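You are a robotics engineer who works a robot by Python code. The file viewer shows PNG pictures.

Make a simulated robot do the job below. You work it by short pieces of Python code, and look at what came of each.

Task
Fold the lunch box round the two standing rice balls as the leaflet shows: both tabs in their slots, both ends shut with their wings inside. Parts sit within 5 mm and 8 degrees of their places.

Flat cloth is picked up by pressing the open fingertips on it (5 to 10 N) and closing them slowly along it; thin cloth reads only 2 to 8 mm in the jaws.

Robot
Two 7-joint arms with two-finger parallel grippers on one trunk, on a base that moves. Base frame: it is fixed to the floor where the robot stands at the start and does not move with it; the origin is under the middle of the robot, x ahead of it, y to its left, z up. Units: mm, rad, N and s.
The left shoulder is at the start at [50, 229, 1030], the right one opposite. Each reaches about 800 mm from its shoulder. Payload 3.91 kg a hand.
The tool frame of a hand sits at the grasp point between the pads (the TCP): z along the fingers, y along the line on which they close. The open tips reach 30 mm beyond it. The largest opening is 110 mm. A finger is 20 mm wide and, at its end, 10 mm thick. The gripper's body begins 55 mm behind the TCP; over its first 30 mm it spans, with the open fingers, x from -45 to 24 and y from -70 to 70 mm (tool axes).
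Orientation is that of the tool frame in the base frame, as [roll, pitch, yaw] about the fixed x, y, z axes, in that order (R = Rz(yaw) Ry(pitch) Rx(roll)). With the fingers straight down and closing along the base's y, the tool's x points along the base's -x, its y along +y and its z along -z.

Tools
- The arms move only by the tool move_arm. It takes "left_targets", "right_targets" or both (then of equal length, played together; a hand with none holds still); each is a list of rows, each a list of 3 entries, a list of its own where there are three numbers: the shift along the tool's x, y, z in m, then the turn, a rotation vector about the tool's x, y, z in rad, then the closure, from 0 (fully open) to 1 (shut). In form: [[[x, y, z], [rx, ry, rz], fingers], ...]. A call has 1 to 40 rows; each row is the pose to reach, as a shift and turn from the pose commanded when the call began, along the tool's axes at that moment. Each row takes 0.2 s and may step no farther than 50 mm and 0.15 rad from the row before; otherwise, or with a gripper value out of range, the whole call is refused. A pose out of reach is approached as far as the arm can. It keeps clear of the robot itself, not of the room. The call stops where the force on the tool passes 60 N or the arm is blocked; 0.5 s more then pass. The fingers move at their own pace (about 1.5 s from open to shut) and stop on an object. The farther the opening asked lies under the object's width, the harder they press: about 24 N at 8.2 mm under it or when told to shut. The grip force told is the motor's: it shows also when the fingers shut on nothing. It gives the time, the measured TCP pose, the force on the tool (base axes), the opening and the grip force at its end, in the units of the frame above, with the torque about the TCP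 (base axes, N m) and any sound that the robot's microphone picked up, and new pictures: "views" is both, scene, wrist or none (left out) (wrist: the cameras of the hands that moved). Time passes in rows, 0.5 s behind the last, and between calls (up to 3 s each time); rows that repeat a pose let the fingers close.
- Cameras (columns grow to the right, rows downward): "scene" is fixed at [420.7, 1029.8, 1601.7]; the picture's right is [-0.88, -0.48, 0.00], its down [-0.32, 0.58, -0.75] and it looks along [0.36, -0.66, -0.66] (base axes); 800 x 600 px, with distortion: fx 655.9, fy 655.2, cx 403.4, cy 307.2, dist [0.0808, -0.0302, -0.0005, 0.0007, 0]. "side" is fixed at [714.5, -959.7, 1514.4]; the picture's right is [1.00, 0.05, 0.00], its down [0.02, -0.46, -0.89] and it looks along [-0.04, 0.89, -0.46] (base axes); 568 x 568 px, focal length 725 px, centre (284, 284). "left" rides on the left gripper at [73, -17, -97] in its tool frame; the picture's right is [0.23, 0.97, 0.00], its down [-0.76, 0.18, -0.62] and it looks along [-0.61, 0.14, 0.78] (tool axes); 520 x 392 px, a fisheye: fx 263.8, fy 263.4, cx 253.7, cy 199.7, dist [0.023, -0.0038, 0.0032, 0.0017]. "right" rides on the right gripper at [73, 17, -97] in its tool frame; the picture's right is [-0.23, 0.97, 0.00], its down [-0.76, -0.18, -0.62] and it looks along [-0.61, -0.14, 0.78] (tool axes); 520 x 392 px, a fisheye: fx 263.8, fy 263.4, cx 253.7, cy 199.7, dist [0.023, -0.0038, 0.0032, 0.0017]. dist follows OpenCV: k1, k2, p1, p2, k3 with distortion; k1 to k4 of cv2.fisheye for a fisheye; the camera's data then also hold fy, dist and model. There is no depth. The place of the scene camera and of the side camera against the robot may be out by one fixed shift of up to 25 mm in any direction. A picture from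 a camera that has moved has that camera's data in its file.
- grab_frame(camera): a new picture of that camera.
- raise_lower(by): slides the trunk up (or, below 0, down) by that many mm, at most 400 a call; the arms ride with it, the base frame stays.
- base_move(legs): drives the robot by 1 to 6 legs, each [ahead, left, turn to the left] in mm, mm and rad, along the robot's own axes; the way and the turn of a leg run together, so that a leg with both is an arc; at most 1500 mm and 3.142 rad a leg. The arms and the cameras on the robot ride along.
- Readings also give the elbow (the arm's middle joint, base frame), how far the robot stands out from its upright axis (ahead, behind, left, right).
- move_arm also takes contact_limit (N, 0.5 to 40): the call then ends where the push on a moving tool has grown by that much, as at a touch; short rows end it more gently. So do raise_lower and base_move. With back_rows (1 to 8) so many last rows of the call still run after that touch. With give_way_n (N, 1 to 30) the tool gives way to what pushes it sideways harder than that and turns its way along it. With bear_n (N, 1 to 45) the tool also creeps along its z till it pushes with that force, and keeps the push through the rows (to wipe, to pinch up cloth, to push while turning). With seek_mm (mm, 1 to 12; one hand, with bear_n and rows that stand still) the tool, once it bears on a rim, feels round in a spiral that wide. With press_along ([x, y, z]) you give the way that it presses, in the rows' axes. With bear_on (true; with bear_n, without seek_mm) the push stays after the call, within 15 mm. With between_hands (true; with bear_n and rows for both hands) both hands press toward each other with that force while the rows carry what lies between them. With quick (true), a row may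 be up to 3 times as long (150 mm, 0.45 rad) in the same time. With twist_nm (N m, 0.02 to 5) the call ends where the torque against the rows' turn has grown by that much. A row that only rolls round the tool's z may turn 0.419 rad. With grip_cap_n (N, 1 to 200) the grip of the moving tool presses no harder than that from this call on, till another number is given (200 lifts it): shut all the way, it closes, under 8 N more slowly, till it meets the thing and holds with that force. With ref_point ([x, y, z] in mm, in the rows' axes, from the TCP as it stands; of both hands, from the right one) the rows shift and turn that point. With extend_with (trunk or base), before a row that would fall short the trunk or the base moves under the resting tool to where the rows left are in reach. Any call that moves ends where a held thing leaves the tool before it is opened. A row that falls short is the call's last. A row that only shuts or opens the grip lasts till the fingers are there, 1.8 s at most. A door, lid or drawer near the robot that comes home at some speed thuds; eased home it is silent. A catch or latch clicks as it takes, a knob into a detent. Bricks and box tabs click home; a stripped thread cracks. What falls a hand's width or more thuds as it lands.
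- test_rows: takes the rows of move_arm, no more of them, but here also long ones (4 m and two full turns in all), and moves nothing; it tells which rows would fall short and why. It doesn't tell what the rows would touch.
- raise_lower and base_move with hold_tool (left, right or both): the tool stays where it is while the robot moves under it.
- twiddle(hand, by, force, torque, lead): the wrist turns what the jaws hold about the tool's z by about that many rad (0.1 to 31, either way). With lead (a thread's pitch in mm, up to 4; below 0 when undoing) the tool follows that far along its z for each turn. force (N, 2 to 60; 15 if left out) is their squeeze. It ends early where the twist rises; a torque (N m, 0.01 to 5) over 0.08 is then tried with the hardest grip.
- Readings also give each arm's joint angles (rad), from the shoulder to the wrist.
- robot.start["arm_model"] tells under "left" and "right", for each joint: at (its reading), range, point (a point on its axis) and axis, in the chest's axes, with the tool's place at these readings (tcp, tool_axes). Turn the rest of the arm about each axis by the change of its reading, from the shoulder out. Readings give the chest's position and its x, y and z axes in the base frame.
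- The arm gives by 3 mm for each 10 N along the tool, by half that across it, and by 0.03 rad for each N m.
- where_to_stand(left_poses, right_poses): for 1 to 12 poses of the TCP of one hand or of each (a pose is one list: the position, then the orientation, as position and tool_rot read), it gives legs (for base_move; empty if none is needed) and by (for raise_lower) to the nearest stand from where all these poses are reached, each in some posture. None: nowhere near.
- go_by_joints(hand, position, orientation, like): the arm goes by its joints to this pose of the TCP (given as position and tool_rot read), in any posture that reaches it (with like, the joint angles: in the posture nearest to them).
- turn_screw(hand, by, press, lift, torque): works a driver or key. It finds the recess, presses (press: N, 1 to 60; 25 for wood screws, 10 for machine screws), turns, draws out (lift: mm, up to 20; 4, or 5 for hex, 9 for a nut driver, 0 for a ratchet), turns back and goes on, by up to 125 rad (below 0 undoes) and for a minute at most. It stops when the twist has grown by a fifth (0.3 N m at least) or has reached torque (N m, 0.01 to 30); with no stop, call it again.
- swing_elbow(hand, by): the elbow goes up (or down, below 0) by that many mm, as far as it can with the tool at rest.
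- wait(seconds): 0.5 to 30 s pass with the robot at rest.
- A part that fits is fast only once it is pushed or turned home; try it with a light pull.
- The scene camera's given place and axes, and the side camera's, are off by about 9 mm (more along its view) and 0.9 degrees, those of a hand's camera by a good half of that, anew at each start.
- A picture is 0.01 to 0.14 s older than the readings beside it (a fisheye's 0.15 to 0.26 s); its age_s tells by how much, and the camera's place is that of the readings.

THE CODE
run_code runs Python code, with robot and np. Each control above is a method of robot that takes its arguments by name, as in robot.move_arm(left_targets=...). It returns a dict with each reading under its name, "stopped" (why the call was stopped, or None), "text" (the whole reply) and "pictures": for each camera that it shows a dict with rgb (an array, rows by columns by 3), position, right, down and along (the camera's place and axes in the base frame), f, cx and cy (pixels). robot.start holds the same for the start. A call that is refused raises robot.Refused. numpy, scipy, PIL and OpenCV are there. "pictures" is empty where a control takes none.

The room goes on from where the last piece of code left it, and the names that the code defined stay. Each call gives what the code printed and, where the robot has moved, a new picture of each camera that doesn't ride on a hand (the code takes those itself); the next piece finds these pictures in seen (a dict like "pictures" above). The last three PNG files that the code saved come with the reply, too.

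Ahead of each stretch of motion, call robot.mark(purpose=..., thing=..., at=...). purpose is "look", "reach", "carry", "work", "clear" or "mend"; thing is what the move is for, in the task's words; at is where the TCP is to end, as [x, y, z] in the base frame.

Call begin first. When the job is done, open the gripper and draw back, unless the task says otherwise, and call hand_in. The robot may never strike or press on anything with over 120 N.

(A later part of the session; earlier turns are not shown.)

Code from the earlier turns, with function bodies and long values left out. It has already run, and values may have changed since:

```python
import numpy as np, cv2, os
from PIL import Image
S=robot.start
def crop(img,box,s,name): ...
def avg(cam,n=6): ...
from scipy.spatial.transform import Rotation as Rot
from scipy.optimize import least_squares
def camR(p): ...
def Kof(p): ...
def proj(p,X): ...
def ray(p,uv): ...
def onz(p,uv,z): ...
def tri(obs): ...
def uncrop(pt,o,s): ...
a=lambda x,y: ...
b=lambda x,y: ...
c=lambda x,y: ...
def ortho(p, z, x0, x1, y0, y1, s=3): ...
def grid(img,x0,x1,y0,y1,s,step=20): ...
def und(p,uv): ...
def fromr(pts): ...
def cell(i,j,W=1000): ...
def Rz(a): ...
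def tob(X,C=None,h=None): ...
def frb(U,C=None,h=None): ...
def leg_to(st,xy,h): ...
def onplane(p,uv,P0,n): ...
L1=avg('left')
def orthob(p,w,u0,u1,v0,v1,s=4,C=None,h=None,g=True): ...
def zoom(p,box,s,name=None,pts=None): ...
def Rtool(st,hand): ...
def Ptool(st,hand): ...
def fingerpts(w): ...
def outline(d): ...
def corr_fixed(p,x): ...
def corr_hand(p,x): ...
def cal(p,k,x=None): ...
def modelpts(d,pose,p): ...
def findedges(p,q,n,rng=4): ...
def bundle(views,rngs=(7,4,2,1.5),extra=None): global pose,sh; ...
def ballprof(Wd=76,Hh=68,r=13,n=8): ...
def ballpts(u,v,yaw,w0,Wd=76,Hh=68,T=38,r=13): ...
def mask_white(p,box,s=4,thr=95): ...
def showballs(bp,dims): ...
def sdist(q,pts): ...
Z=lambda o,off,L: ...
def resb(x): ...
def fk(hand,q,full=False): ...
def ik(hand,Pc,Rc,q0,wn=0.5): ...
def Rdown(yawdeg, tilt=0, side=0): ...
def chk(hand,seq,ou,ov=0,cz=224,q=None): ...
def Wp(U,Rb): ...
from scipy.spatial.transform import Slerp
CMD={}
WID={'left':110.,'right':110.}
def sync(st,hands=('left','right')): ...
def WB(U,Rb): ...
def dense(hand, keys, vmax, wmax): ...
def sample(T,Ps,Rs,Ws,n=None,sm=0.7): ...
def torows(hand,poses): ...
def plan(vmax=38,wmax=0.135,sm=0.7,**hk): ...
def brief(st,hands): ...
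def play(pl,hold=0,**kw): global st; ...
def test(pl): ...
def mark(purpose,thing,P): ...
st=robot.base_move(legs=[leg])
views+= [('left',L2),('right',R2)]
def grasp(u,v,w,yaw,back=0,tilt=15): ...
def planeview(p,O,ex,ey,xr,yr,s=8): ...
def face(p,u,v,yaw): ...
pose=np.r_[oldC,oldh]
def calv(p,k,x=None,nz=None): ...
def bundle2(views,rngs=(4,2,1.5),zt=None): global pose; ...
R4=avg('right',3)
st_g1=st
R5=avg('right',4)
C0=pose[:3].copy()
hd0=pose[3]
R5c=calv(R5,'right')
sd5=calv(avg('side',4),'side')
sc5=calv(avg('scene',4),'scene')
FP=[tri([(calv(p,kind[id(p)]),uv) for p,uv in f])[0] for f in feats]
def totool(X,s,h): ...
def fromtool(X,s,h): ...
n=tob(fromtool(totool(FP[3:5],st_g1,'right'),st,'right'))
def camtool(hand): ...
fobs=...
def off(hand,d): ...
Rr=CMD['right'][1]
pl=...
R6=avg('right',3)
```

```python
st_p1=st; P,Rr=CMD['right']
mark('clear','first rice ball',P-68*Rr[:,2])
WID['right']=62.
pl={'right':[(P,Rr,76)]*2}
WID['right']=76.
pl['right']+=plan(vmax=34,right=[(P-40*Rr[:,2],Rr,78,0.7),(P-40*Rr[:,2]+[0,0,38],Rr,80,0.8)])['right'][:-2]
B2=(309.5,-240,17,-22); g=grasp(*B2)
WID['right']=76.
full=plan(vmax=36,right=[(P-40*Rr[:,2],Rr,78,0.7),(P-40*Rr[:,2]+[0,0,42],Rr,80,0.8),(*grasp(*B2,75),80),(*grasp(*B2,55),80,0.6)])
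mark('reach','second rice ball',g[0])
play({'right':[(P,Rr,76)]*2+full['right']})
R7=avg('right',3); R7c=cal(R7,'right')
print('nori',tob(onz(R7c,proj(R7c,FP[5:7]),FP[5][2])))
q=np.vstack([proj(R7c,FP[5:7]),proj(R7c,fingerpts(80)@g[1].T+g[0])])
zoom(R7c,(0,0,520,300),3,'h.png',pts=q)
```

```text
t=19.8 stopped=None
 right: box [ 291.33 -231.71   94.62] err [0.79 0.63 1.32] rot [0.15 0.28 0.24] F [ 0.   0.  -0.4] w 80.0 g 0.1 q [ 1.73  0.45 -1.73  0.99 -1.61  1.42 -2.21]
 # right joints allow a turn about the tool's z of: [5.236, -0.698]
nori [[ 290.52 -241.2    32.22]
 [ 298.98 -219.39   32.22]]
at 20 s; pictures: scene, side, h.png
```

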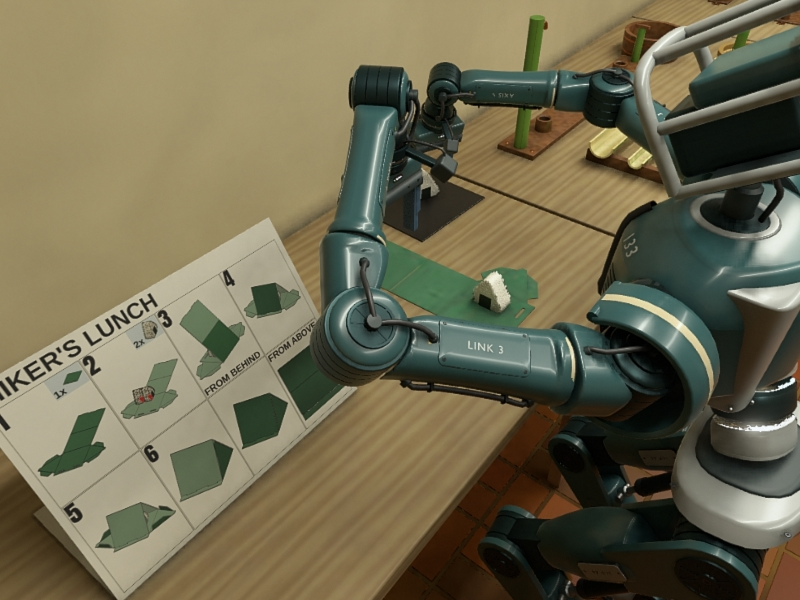

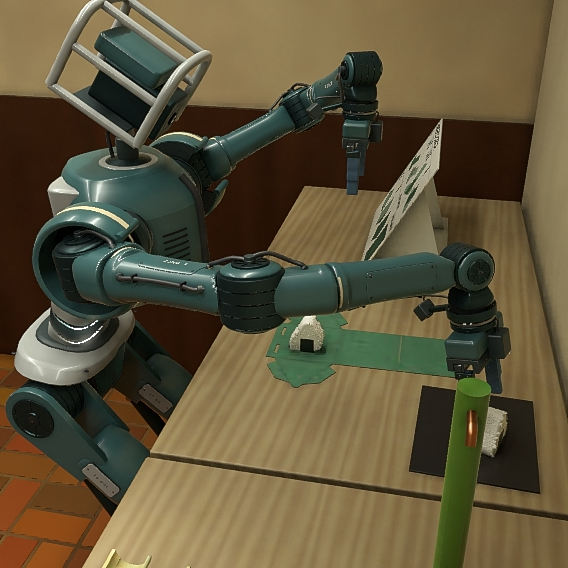

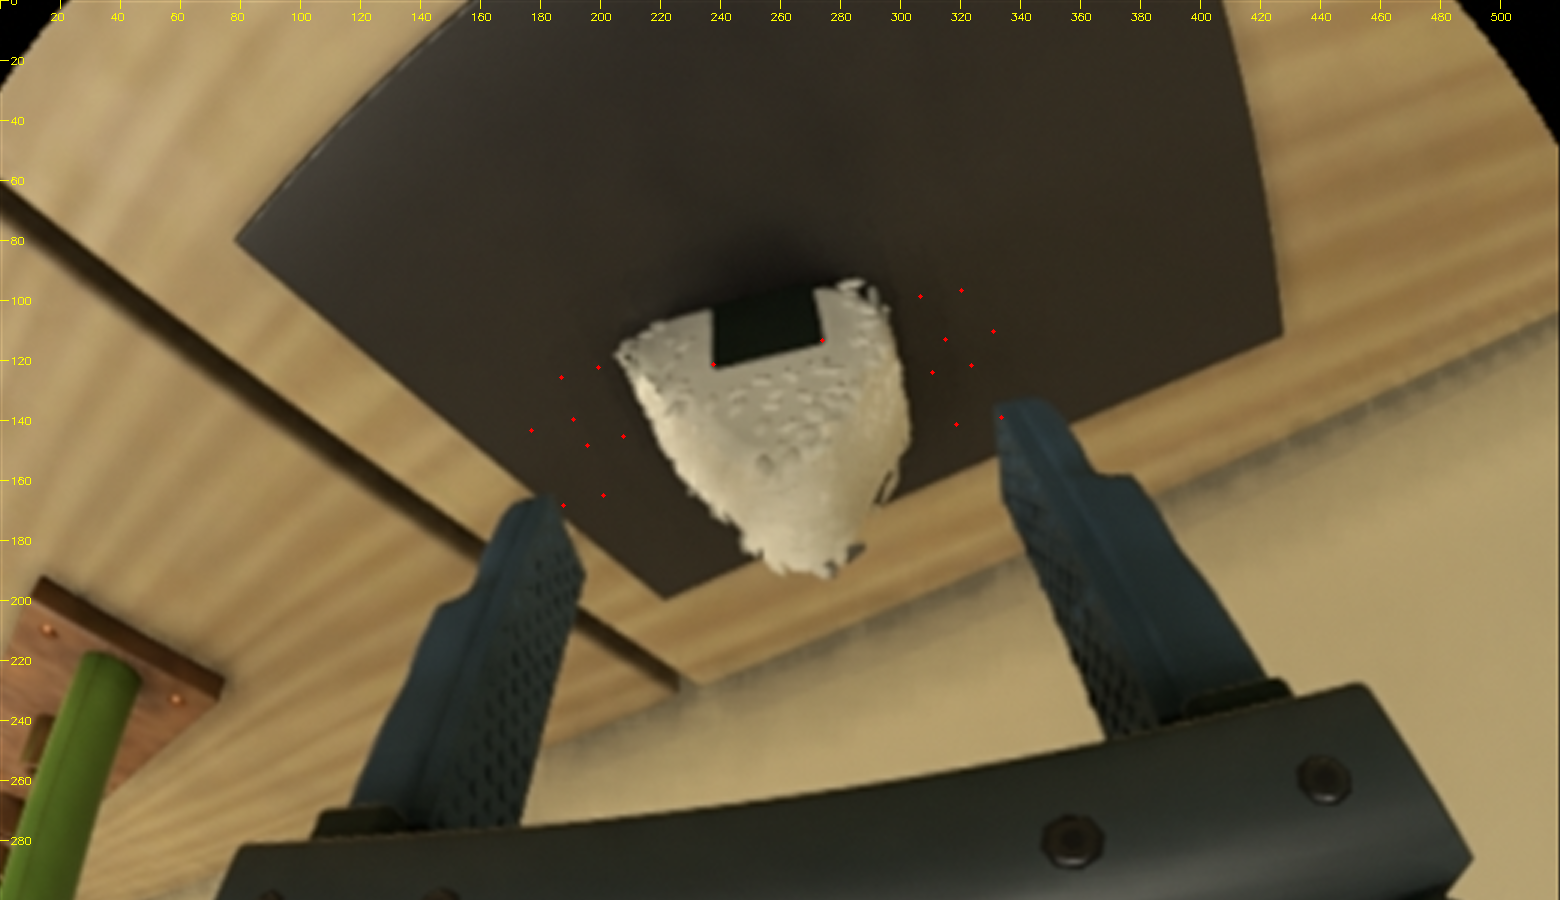

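```python
pl=plan(vmax=25,right=[(*g,76)])
pl['right']+=[(*g,76),(*g,40)]
play(pl,hold=1,grip_cap_n=10); st_g2=st
if 55<st['right_width']<64:
    mark('carry','second rice ball',grasp(-3.5,22,13,-90)[0])
    play(plan(vmax=36,right=[(*grasp(303,-234,62,-22),40,0.55),(*grasp(130,-10,66,-66),40),(*grasp(25,30,52,-88),40),(*grasp(-3.5,23,26,-90),40,0.5)]),hold=1)
    R8=avg('right',4); zoom(cal(R8,'right'),(0,0,520,300),3,'h.png')
```

```text
t=22.4 stopped=None
 right: box [ 304.71 -237.72   41.52] err [ 0.97 -0.05  1.34] rot [0.15 0.33 0.01] F [-0.68  1.11  0.1 ] w 60.1 g 9.4 q [ 1.63  0.41 -1.75  0.9  -1.63  1.33 -2.25]
 # left_mean force: [-0.03, -0.02, 0.14]
 # right_mean force: [-0.08, -0.22, -0.01]
 # right joints allow a turn about the tool's z of: [5.236, -0.698]
t=24.5 stopped=stopped in row 9 (right hand): the held thing left the tool; the commanded pose is now the measured one
 right: box [ 229.79 -143.22   86.52] err [ 233.29 -172.43   37.34] rot [-13.5    0.13 -49.24] F [ 0.22 -0.78 -0.4 ] w 40.6 g 0.0 q [ 1.75  0.39 -1.74  1.28 -1.64  1.51 -1.58]
 # right joints allow a turn about the tool's z of: [4.538, -1.396]
 # stopped in row 9 (right hand): the held thing left the tool; the commanded pose is now the measured one
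at 24 s; pictures: scene, side, h.png
```

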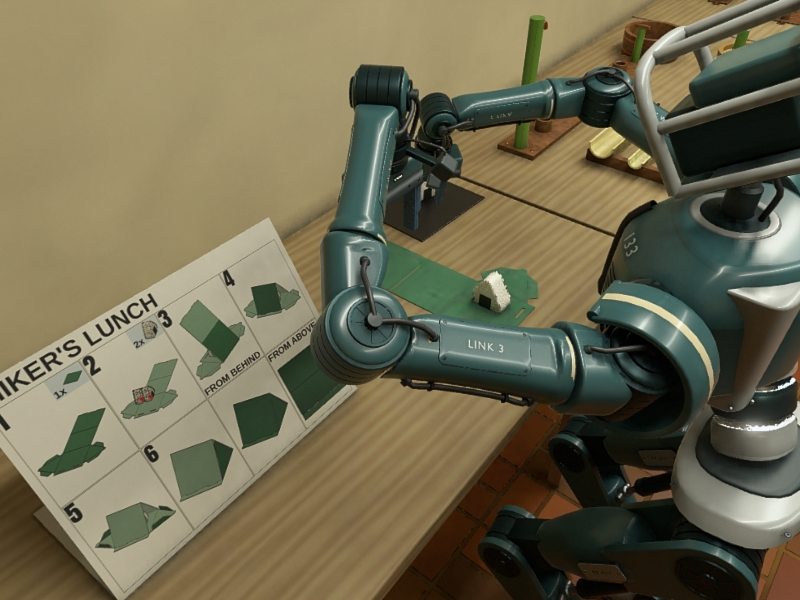

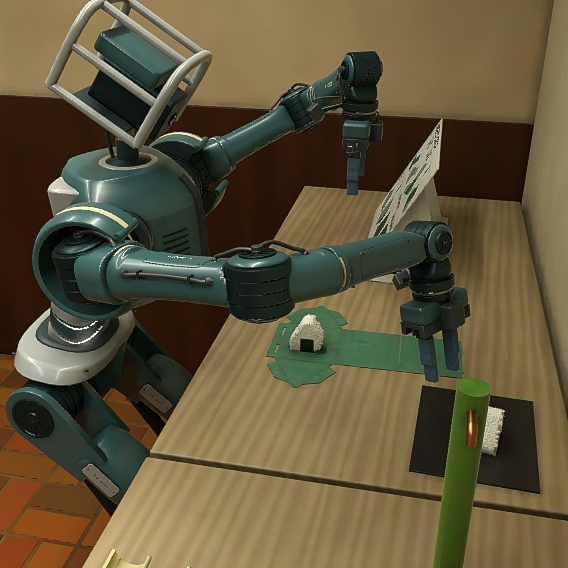

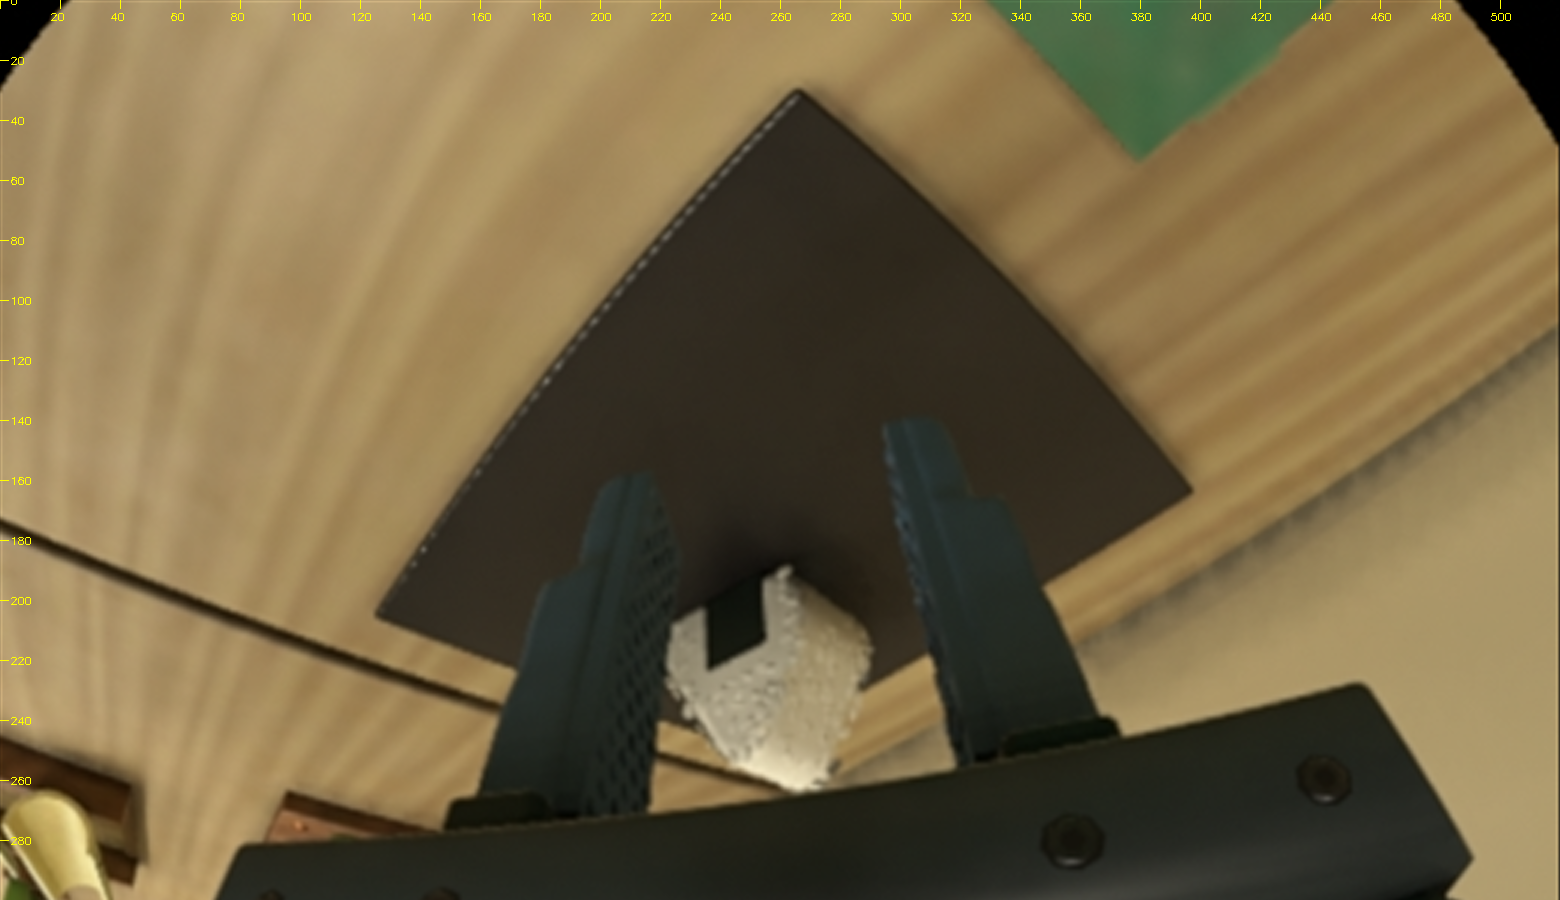

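```python
R8c=cal(R8,'right'); sd8=calv(avg('side',4),'side')
n=tob(onz(R8c,[(235.7,223),(255.7,212.5)],C0[2]+32)); print(n,np.degrees(np.arctan2(*(n[0]-n[1])[[0]],*(n[1]-n[0])[[1]])),np.linalg.norm(n[0]-n[1]))
print('mat',tob(onz(R8c,[(266,30),(125,205),(397.5,163.5)],C0[2]+2.5)),tob(FP[:3]))
yw=np.arctan2((n[0]-n[1])[0],(n[1]-n[0])[1]); ctr=n.mean(0)+Rz(yw)@[17,-2.5,0]; print(ctr)
pts=ballpts(ctr[0],ctr[1],yw,5,62,60,34,9)
Image.fromarray(np.hstack([zoom(R8c,(200,175,300,275),8,pts=proj(R8c,pts)),zoom(sd8,(440,380,540,480),8,pts=proj(sd8,pts))])).save('h.png')
```

```text
[[ 293.16 -240.52   32.  ]
 [ 297.77 -216.69   32.  ]] -10.936533522054962 24.276484522213387
mat [[ 213.51  -99.2     2.5 ]
 [ 202.48 -316.53    2.5 ]
 [ 391.3  -107.68    2.5 ]] [[ 209.99 -100.25    2.44]
 [ 387.22 -110.11    2.79]
 [ 198.33 -318.37    1.25]]
[ 311.68 -234.29   32.  ]
at 24 s; pictures: h.png
```

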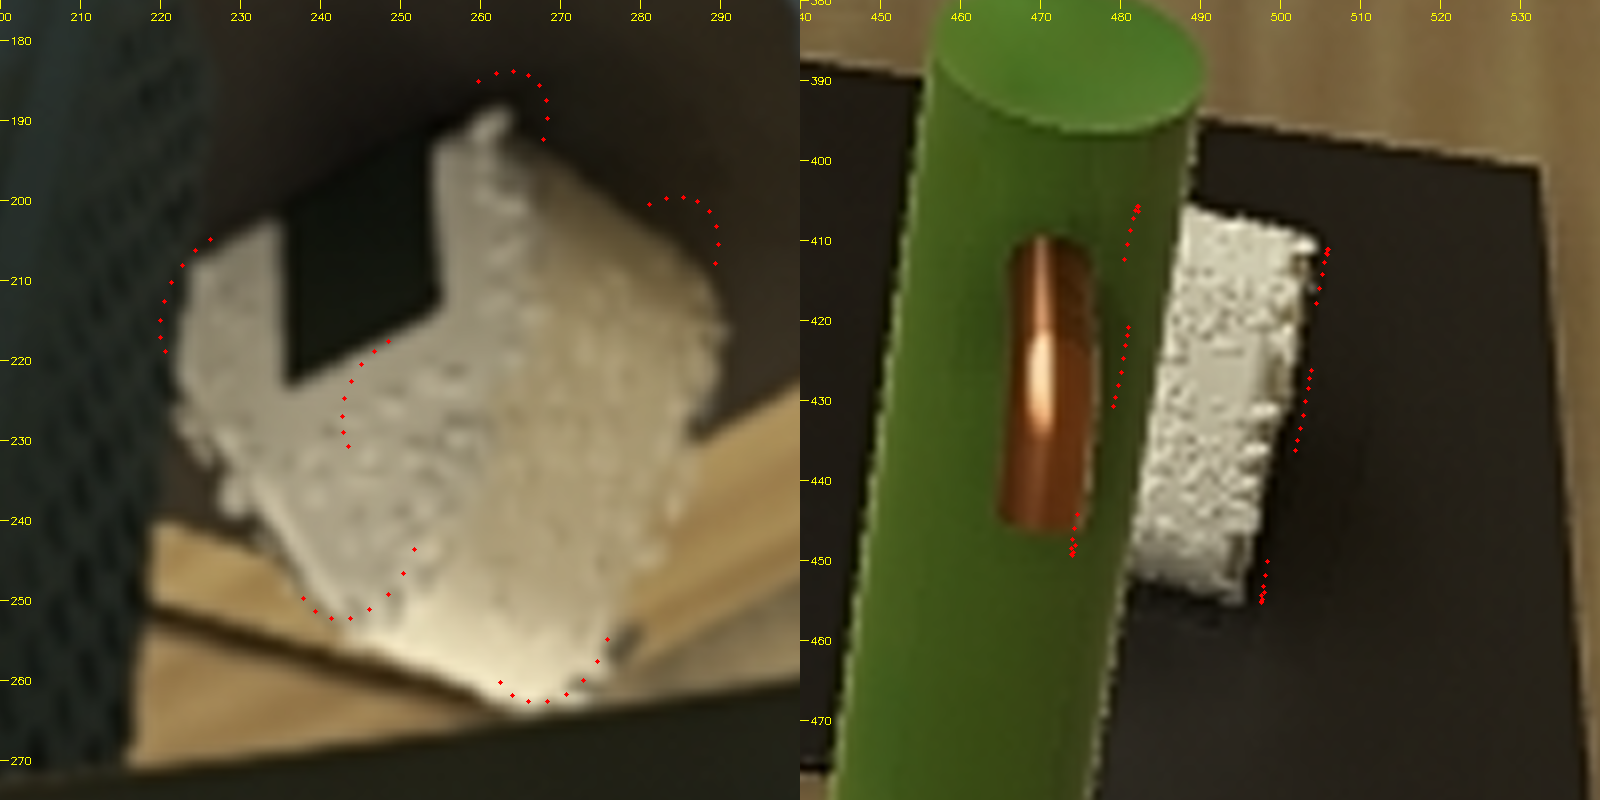

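```python
B2=(308.5,-236.5,17,-11); g=grasp(*B2)
mark('mend','second rice ball (grip it again, lower)',g[0]-[0,0,5])
WID['right']=41.
play(plan(vmax=30,right=[(*grasp(*B2,68),80),(*g,80,0.8)]))
Rr=CMD['right'][1]
play({'right':[(off('right',(0,0,-d)),Rr,78) for d in (2,4,5.5,7,8.5,10,11.5)]},contact_limit=3)
R9=avg('right',3); zoom(cal(R9,'right'),(0,0,520,300),3,'h.png')
```

```text
t=26.9 stopped=None
 right: box [ 302.31 -235.26   38.42] err [-0.1   0.05 -1.76] rot [-0.1   0.05 -0.04] F [-0.19 -0.74 -1.  ] w 80.2 g 0.0 q [ 1.62  0.45 -1.71  0.95 -1.64  1.3  -2.44]
 # right joints allow a turn about the tool's z of: [5.411, -0.524]
t=28.7 stopped=stopped in row 7 (right hand): the force on the tool changed by as much as was asked; the commanded pose now lies on the row's line, as far along as the tool got
 right: box [ 304.18 -235.58   32.92] err [ 1.77 -0.27  4.24] rot [-0.05 -0.18 -0.04] F [-0.13  0.18  0.4 ] w 78.1 g 0.0 q [ 1.61  0.45 -1.71  0.94 -1.64  1.28 -2.44]
 # right joints allow a turn about the tool's z of: [5.411, -0.524]
 # stopped in row 7 (right hand): the force on the tool changed by as much as was asked; the commanded pose now lies on the row's line, as far along as the tool got
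at 29 s; pictures: scene, side, h.png
```

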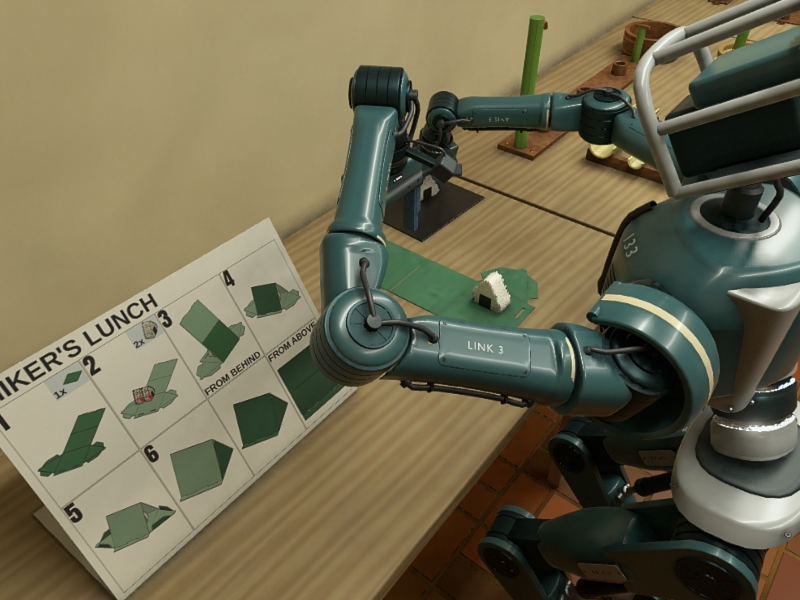

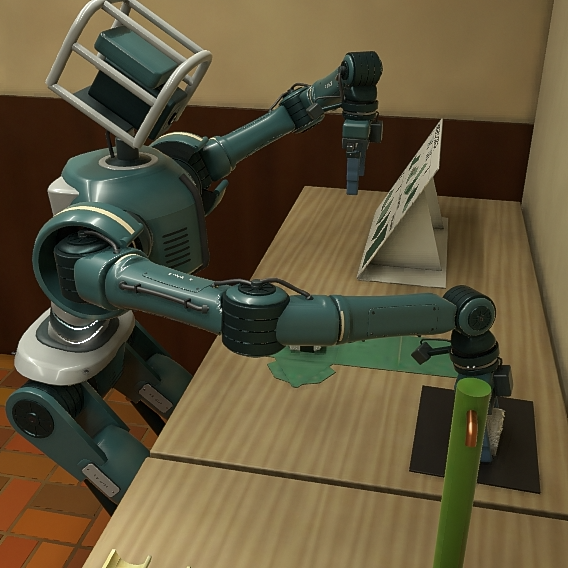

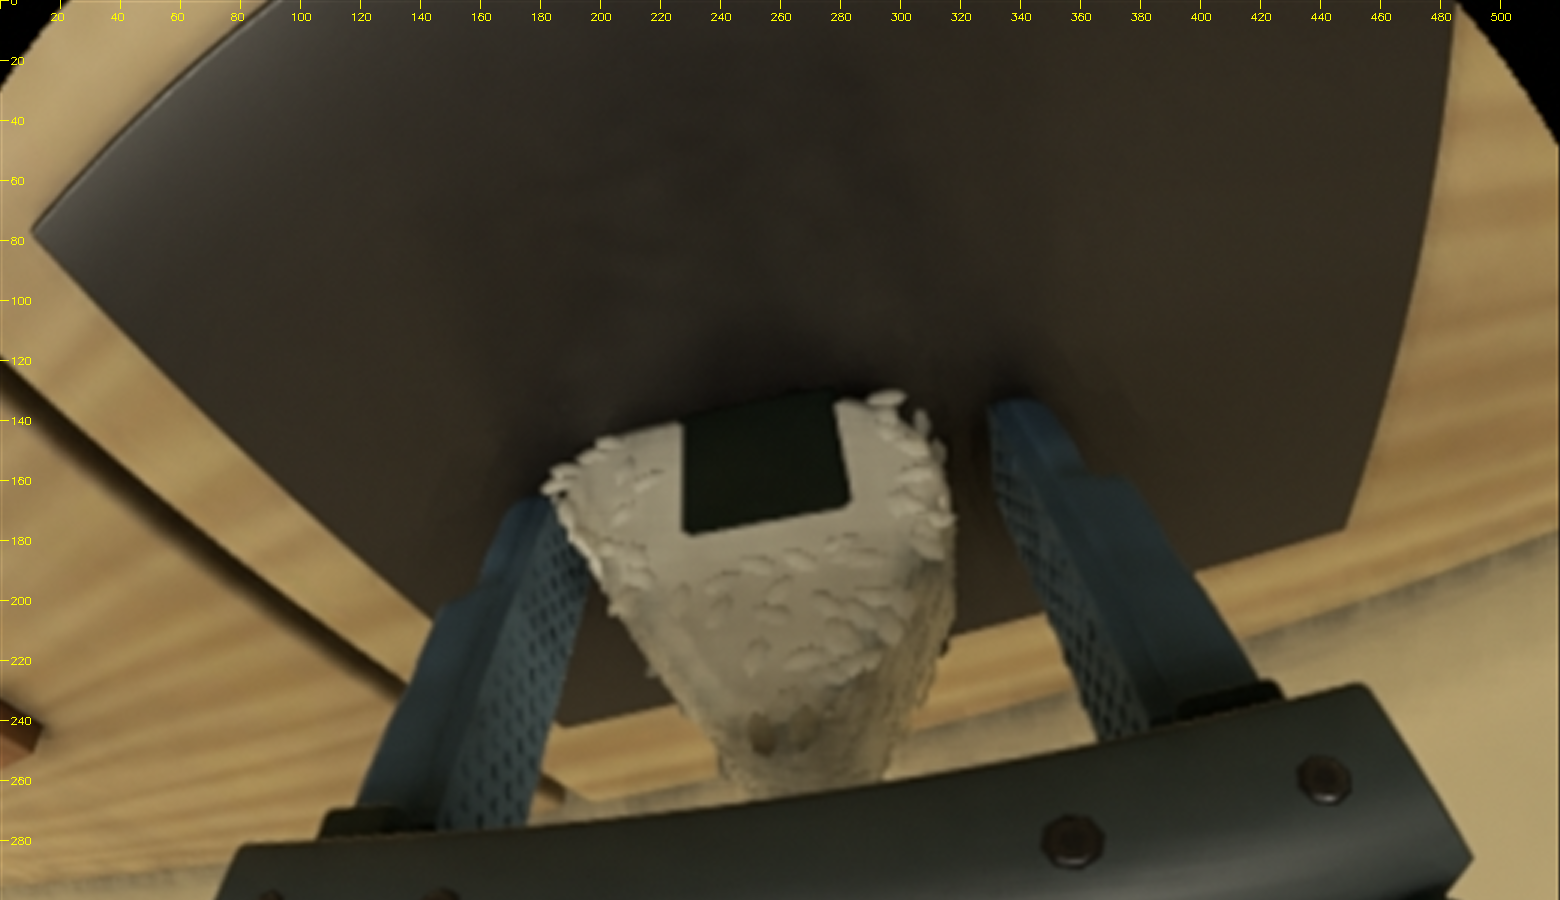

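```python
P,Rr=CMD['right']; P2=P+[0,0,2.2]-2.5*Rr[:,1]
play({'right':[(P2,Rr,76),(P2,Rr,40)]},hold=1,grip_cap_n=10); st_g2=st
if 55<st['right_width']<64:
    mark('carry','second rice ball',grasp(-3.5,22,9,-90)[0])
    play(plan(vmax=36,right=[(*grasp(303,-234,52,-12),40,0.5),(*grasp(130,-10,60,-64),40),(*grasp(25,30,48,-88),40),(*grasp(-3.5,23,22,-90),40,0.5)]),hold=1)
    R8=avg('right',4); zoom(cal(R8,'right'),(0,0,520,300),3,'h.png')
```

```text
t=30.6 stopped=None
 right: box [ 301.94 -238.76   35.32] err [-1.76 -0.73  0.2 ] rot [0. 0. 0.] F [ 0.36 -0.35 -0.6 ] w 60.1 g 8.3 q [ 1.61  0.46 -1.71  0.95 -1.64  1.29 -2.44]
 # left_mean force: [0.34, -0.41, 0.24]
 # right_mean force: [0.19, -0.06, -0.01]
 # right joints allow a turn about the tool's z of: [5.411, -0.524]
t=34.7 stopped=None
 right: box [-5.17 29.61 44.52] err [-1.67  0.4  -0.66] rot [ 0.18 -0.24 -0.09] F [-0.24  0.27 -1.  ] w 60.3 g 8.7 q [ 1.69  0.02 -1.7   1.7  -1.45  1.7   0.08]
 # right joints allow a turn about the tool's z of: [2.967, -2.967]
at 35 s; pictures: scene, side, h.png
```

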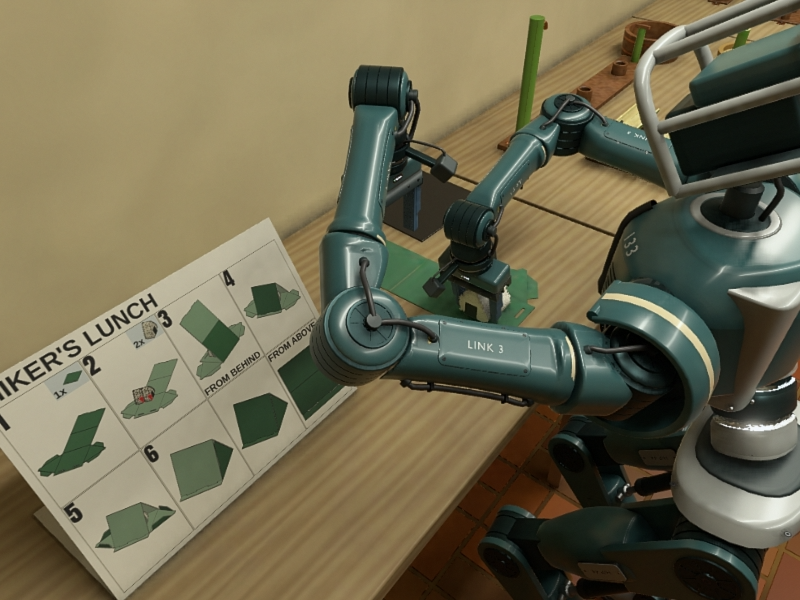

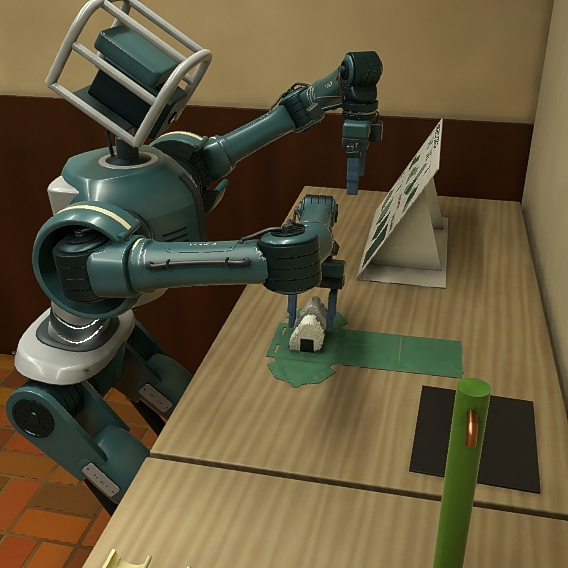

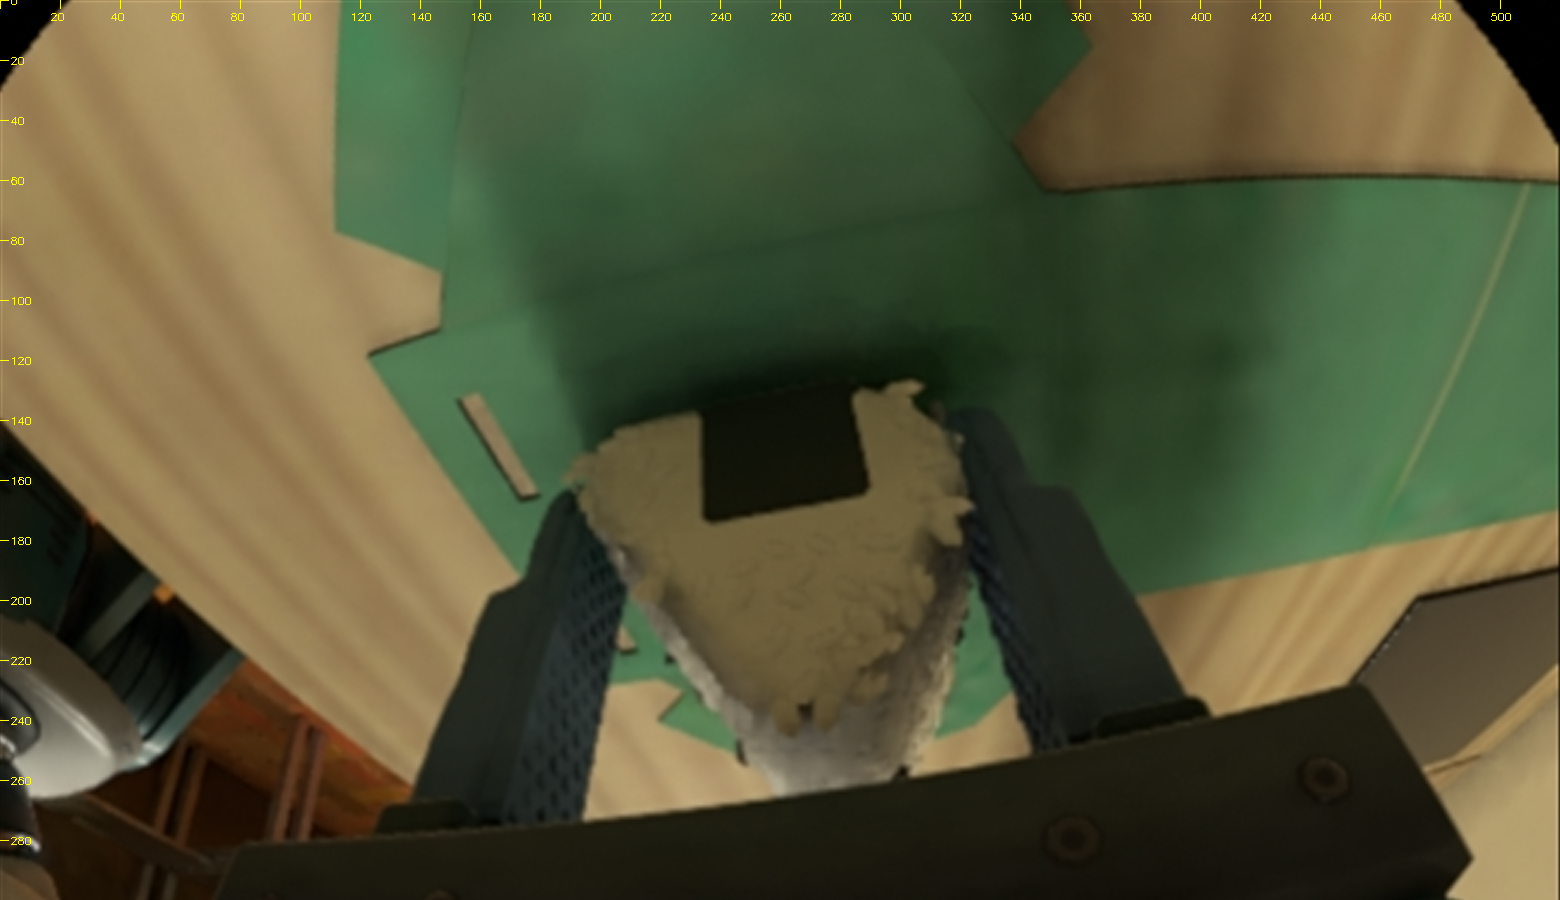

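```python
views+=[('right',R6),('right',R8)]
bundle2(views,(6,2,1.5))
C0=pose[:3].copy(); hd0=pose[3]
R8c=calv(R8,'right'); R6c=calv(R6,'right'); sd8=calv(avg('side',6),'side'); sc8=calv(avg('scene',6),'scene')
for w in (28,30,32): print('ball1 front',w,tob(onz(R6c,[(234.3,168.3),(288,158.5)],C0[2]+w)).ravel())
for w in (38,40,42): print('ball2 front',w,tob(onz(R8c,[(234.5,174.3),(290,164)],C0[2]+w)).ravel())
print(tob(Ptool(st,'right')),tob(Ptool(st_p1,'right')))
Image.fromarray(np.hstack([zoom(sd8,(270,290,350,370),10),zoom(sc8,(445,255,525,335),10)])).save('o2.png')
```

```text
6 [177, 162, 93, 136, 160, 40, 106, 139, 51, 38, 54, 57, 85] 0.27595713860984633
2 [199, 185, 111, 155, 173, 41, 111, 145, 52, 39, 58, 61, 89] 0.22110895137711753
1.5 [200, 188, 112, 156, 173, 48, 112, 147, 52, 39, 59, 61, 89] 0.21659022116744447
pose [709.79 181.19 802.91] -8.85128804562293 sd [0.58 0.57 1.64]
{'hw': 62.4, 'uslot': -53.5, 'ulip': -69.9, 'uback': 53.5, 'ufar': 276.7, 'tb': 53.7, 'vtip': 146.8, 'tt': 5.1, 'w1v': 72.7, 'w1u': 47.1, 'w2v': 87.5, 'w2u': 61.3, 'w3v': 126.0, 'w3u': 39.2, 'w4v': 136.0, 'w4u': 11.0, 'sw': 3.0, 's0': 16.0, 's1': 46.5}
scene [ -6.28 -12.44 -16.13] [ 0.1  -0.04  0.06]
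side [ -1.42 -13.79 -10.35] [ 0.5  -0.19 -0.15]
left [ 2.56  2.05 -1.19] [-0.08 -0.25  0.05]
right [-0.85  1.7   0.51] [0.07 0.02 0.17]
 view 2 left [-0.11 -0.24 -0.19] [-0.06 -0.02  0.02]
 view 3 left [0.72 1.   0.78] [ 0.02 -0.07 -0.05]
 view 4 right [2.37 0.35 2.15] [-0.05  0.02 -0.01]
 view 5 right [-0.06  0.59  0.24] [ 0.08  0.06 -0.08]
 view 6 left [-0.2  -0.32 -0.77] [0.02 0.05 0.03]
 view 7 right [-0.14 -0.31 -0.44] [ 0.07 -0.03  0.06]
 view 8 right [-0.14  0.35 -1.22] [ 0.04  0.08 -0.06]
 view 9 right [-1.17 -0.79 -0.24] [ 0.02 -0.04 -0.05]
 view 10 right [0.06 0.46 0.02] [ 0.03 -0.13  0.18]
 view 11 right [-0.88 -0.36  0.81] [-0.1   0.    0.02]
 view 12 right [ 0.58 -0.06 -0.59] [-0.08  0.03  0.01]
ball1 front 28 [-11.63  -5.91  28.    13.35  -6.24  28.  ]
ball1 front 30 [-11.08  -3.9   30.    13.31  -4.22  30.  ]
ball1 front 32 [-10.52  -1.88  32.    13.28  -2.19  32.  ]
ball2 front 38 [-11.19  37.15  38.    14.56  37.03  38.  ]
ball2 front 40 [-10.61  39.28  40.    14.51  39.17  40.  ]
ball2 front 42 [-10.04  41.42  42.    14.46  41.3   42.  ]
[-5.02 29.7  44.29] [ -4.6  -15.88  37.09]
at 35 s; pictures: o2.png
```

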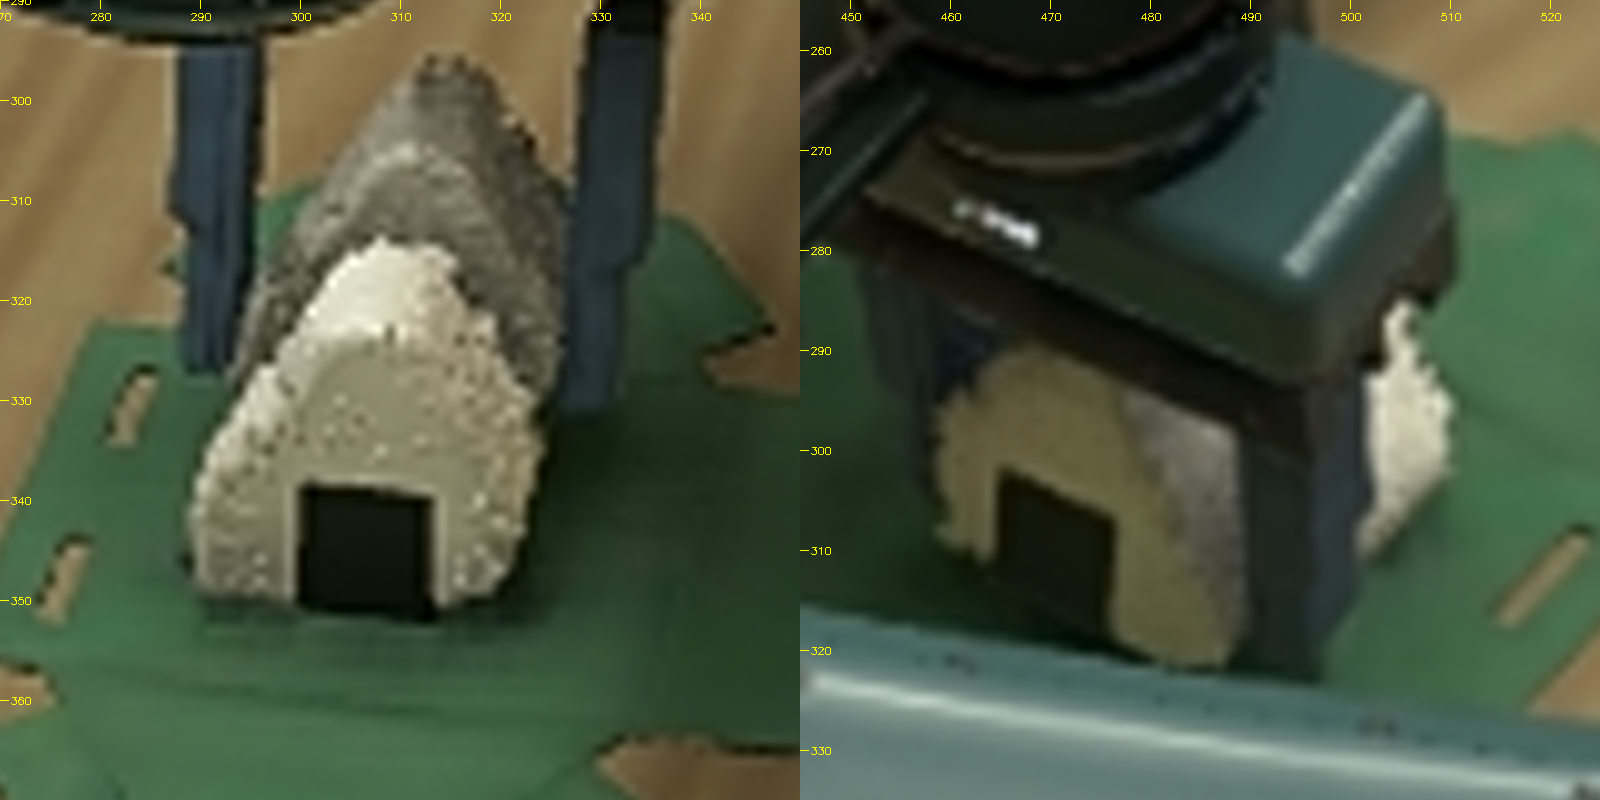

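```python
print('b1 rear bottom',tob(onz(sd8,[(299.7,350.7),(313.5,352.2)],C0[2]+1.5)).ravel())
print('b1 front bottom',tob(onz(R6c,[(234,133),(282.5,123.3)],C0[2]+1.5)).ravel())
for w in (9,11,13): print('b2 front bottom',w,tob(onz(R8c,[(233.3,137),(284,126.7)],C0[2]+w)).ravel())
for uv,uv2 in (((234.5,174.3),(476.5,307.2)),((290,164),(465,301.7))):
    X,e=tri([(R8c,uv),(sc8,uv2)]); print('tri',tob(X),np.array(e))
```

```text
b1 rear bottom [-11.72 -33.04   1.5   13.69 -32.97   1.5 ]
b1 front bottom [-11.78  -6.28   1.5   14.32  -6.43   1.5 ]
b2 front bottom 9 [-12.12  35.45   9.    15.58  35.47   9.  ]
b2 front bottom 11 [-11.68  37.06  11.    15.52  37.07  11.  ]
b2 front bottom 13 [-11.23  38.66  13.    15.47  38.68  13.  ]
tri [-9.85 42.33 42.52] [0.24 0.24]
tri [14.45 40.68 41.02] [0.29 0.29]
at 35 s; pictures: none, as the robot has not moved
```

```python
def play(pl,hold=0,**kw):
    global st
    pl={h:list(v)+[v[-1]]*hold for h,v in pl.items()}
    n=len(next(iter(pl.values()))); nc=int(np.ceil(n/40)); m=int(np.ceil(n/nc))
    for i in range(0,n,m):
        c0=dict(CMD)
        st=robot.move_arm(**{h+'_targets':torows(h,v[i:i+m]) for h,v in pl.items()},**kw)
        if st['stopped']:
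            for h,v in pl.items():
                if "row's line" in st['stopped']:
                    Ps=np.array([c0[h][0]]+[x[0] for x in v[i:i+m]]); Rs=[c0[h][1]]+[x[1] for x in v[i:i+m]]
                    tt=np.linspace(0,len(Ps)-1,2000); Pd=np.stack([np.interp(tt,np.arange(len(Ps)),Ps[:,k]) for k in range(3)],1)
                    j=np.argmin(np.linalg.norm(Pd-Ptool(st,h),axis=1))
                    CMD[h]=(Pd[j],Slerp(np.arange(len(Ps)),Rot.from_matrix(np.array(Rs)))(tt[j]).as_matrix())
                else: sync(st,[h])
            brief(st,pl.keys()); return st
        for h,v in pl.items(): CMD[h]=v[i:i+m][-1][:2]; WID[h]=v[i:i+m][-1][2]
    brief(st,pl.keys()); return st
Rr=CMD['right'][1]
mark('carry','second rice ball',off('right',(0,-1.5,-12)))
play({'right':[(off('right',d),Rr,40) for d in [(0,-1,-4),(0,-1.5,-7),(0,-1.5,-9),(0,-1.5,-10.5),(0,-1.5,-12),(0,-1.5,-13.5),(0,-1.5,-15),(0,-1.5,-16.5)]]},contact_limit=2.5)
st_p2=st; R10=avg('right',3); zoom(cal(R10,'right'),(0,0,520,300),3,'h.png')
SG={'left':1,'right':-1}
def edgepose(hand,u,w,v=62.4,tilt=0,pitch=0):
    # the middle of the inner tip edge of the shut fingers at (u, +-v, w); camera outward
    s=SG[hand]; Rb=Rot.from_euler('y',-np.radians(pitch)).as_matrix()@Rdown(270*s,tilt)
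    return WB(np.array([u,s*v,w])-Rb@[-10,0,30],Rb)
H0=np.array([55.7,0.]); LW=110.6
def Qof(t1,t2,s=72): 
    e=lambda t: np.array([np.cos(np.radians(t)),np.sin(np.radians(t))]); return H0+LW*e(t1)+s*e(t1+t2)
fold=[(0,0),(20,0),(45,5),(70,10),(95,18),(112,35),(120,60),(120,90),(120,120)]
P,Rr=CMD['right']
kr=[(P-40*Rr[:,2],Rr,78),(P-40*Rr[:,2]+[0,0,45],Rr,78),(*WB((110,-60,120),Rdown(-180,8)),30),(*edgepose('right',238,40,70),2),(*edgepose('right',238,0),2)]+[(*edgepose('right',*Qof(*f),tilt=3),2) for f in fold[1:]]
kl=[(*WB((80,190,230),Rdown(70)),90),(*WB((120,160,190),Rdown(140)),60),(*WB((180,130,130),Rdown(210)),30),(*edgepose('left',238,40,70),2),(*edgepose('left',238,0),2)]+[(*edgepose('left',*Qof(*f),tilt=3),2) for f in fold[1:]]
test(plan(right=kr,left=kl))
```

```text
t=36.8 stopped=stopped in row 8 (right hand): the force on the tool changed by as much as was asked; the commanded pose now lies on the row's line, as far along as the tool got
 right: box [-3.47 28.22 31.69] err [-0.13  0.42  0.  ] rot [ 0.15 -0.36 -0.2 ] F [-0.27 -0.85  0.8 ] w 60.3 g 8.2 q [ 1.67  0.03 -1.72  1.7  -1.47  1.68  0.08]
 # right joints allow a turn about the tool's z of: [2.967, -2.967]
 # stopped in row 8 (right hand): the force on the tool changed by as much as was asked; the commanded pose now lies on the row's line, as far along as the tool got
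53 rows: every row is in reach
at 37 s; pictures: scene, side, h.png
```

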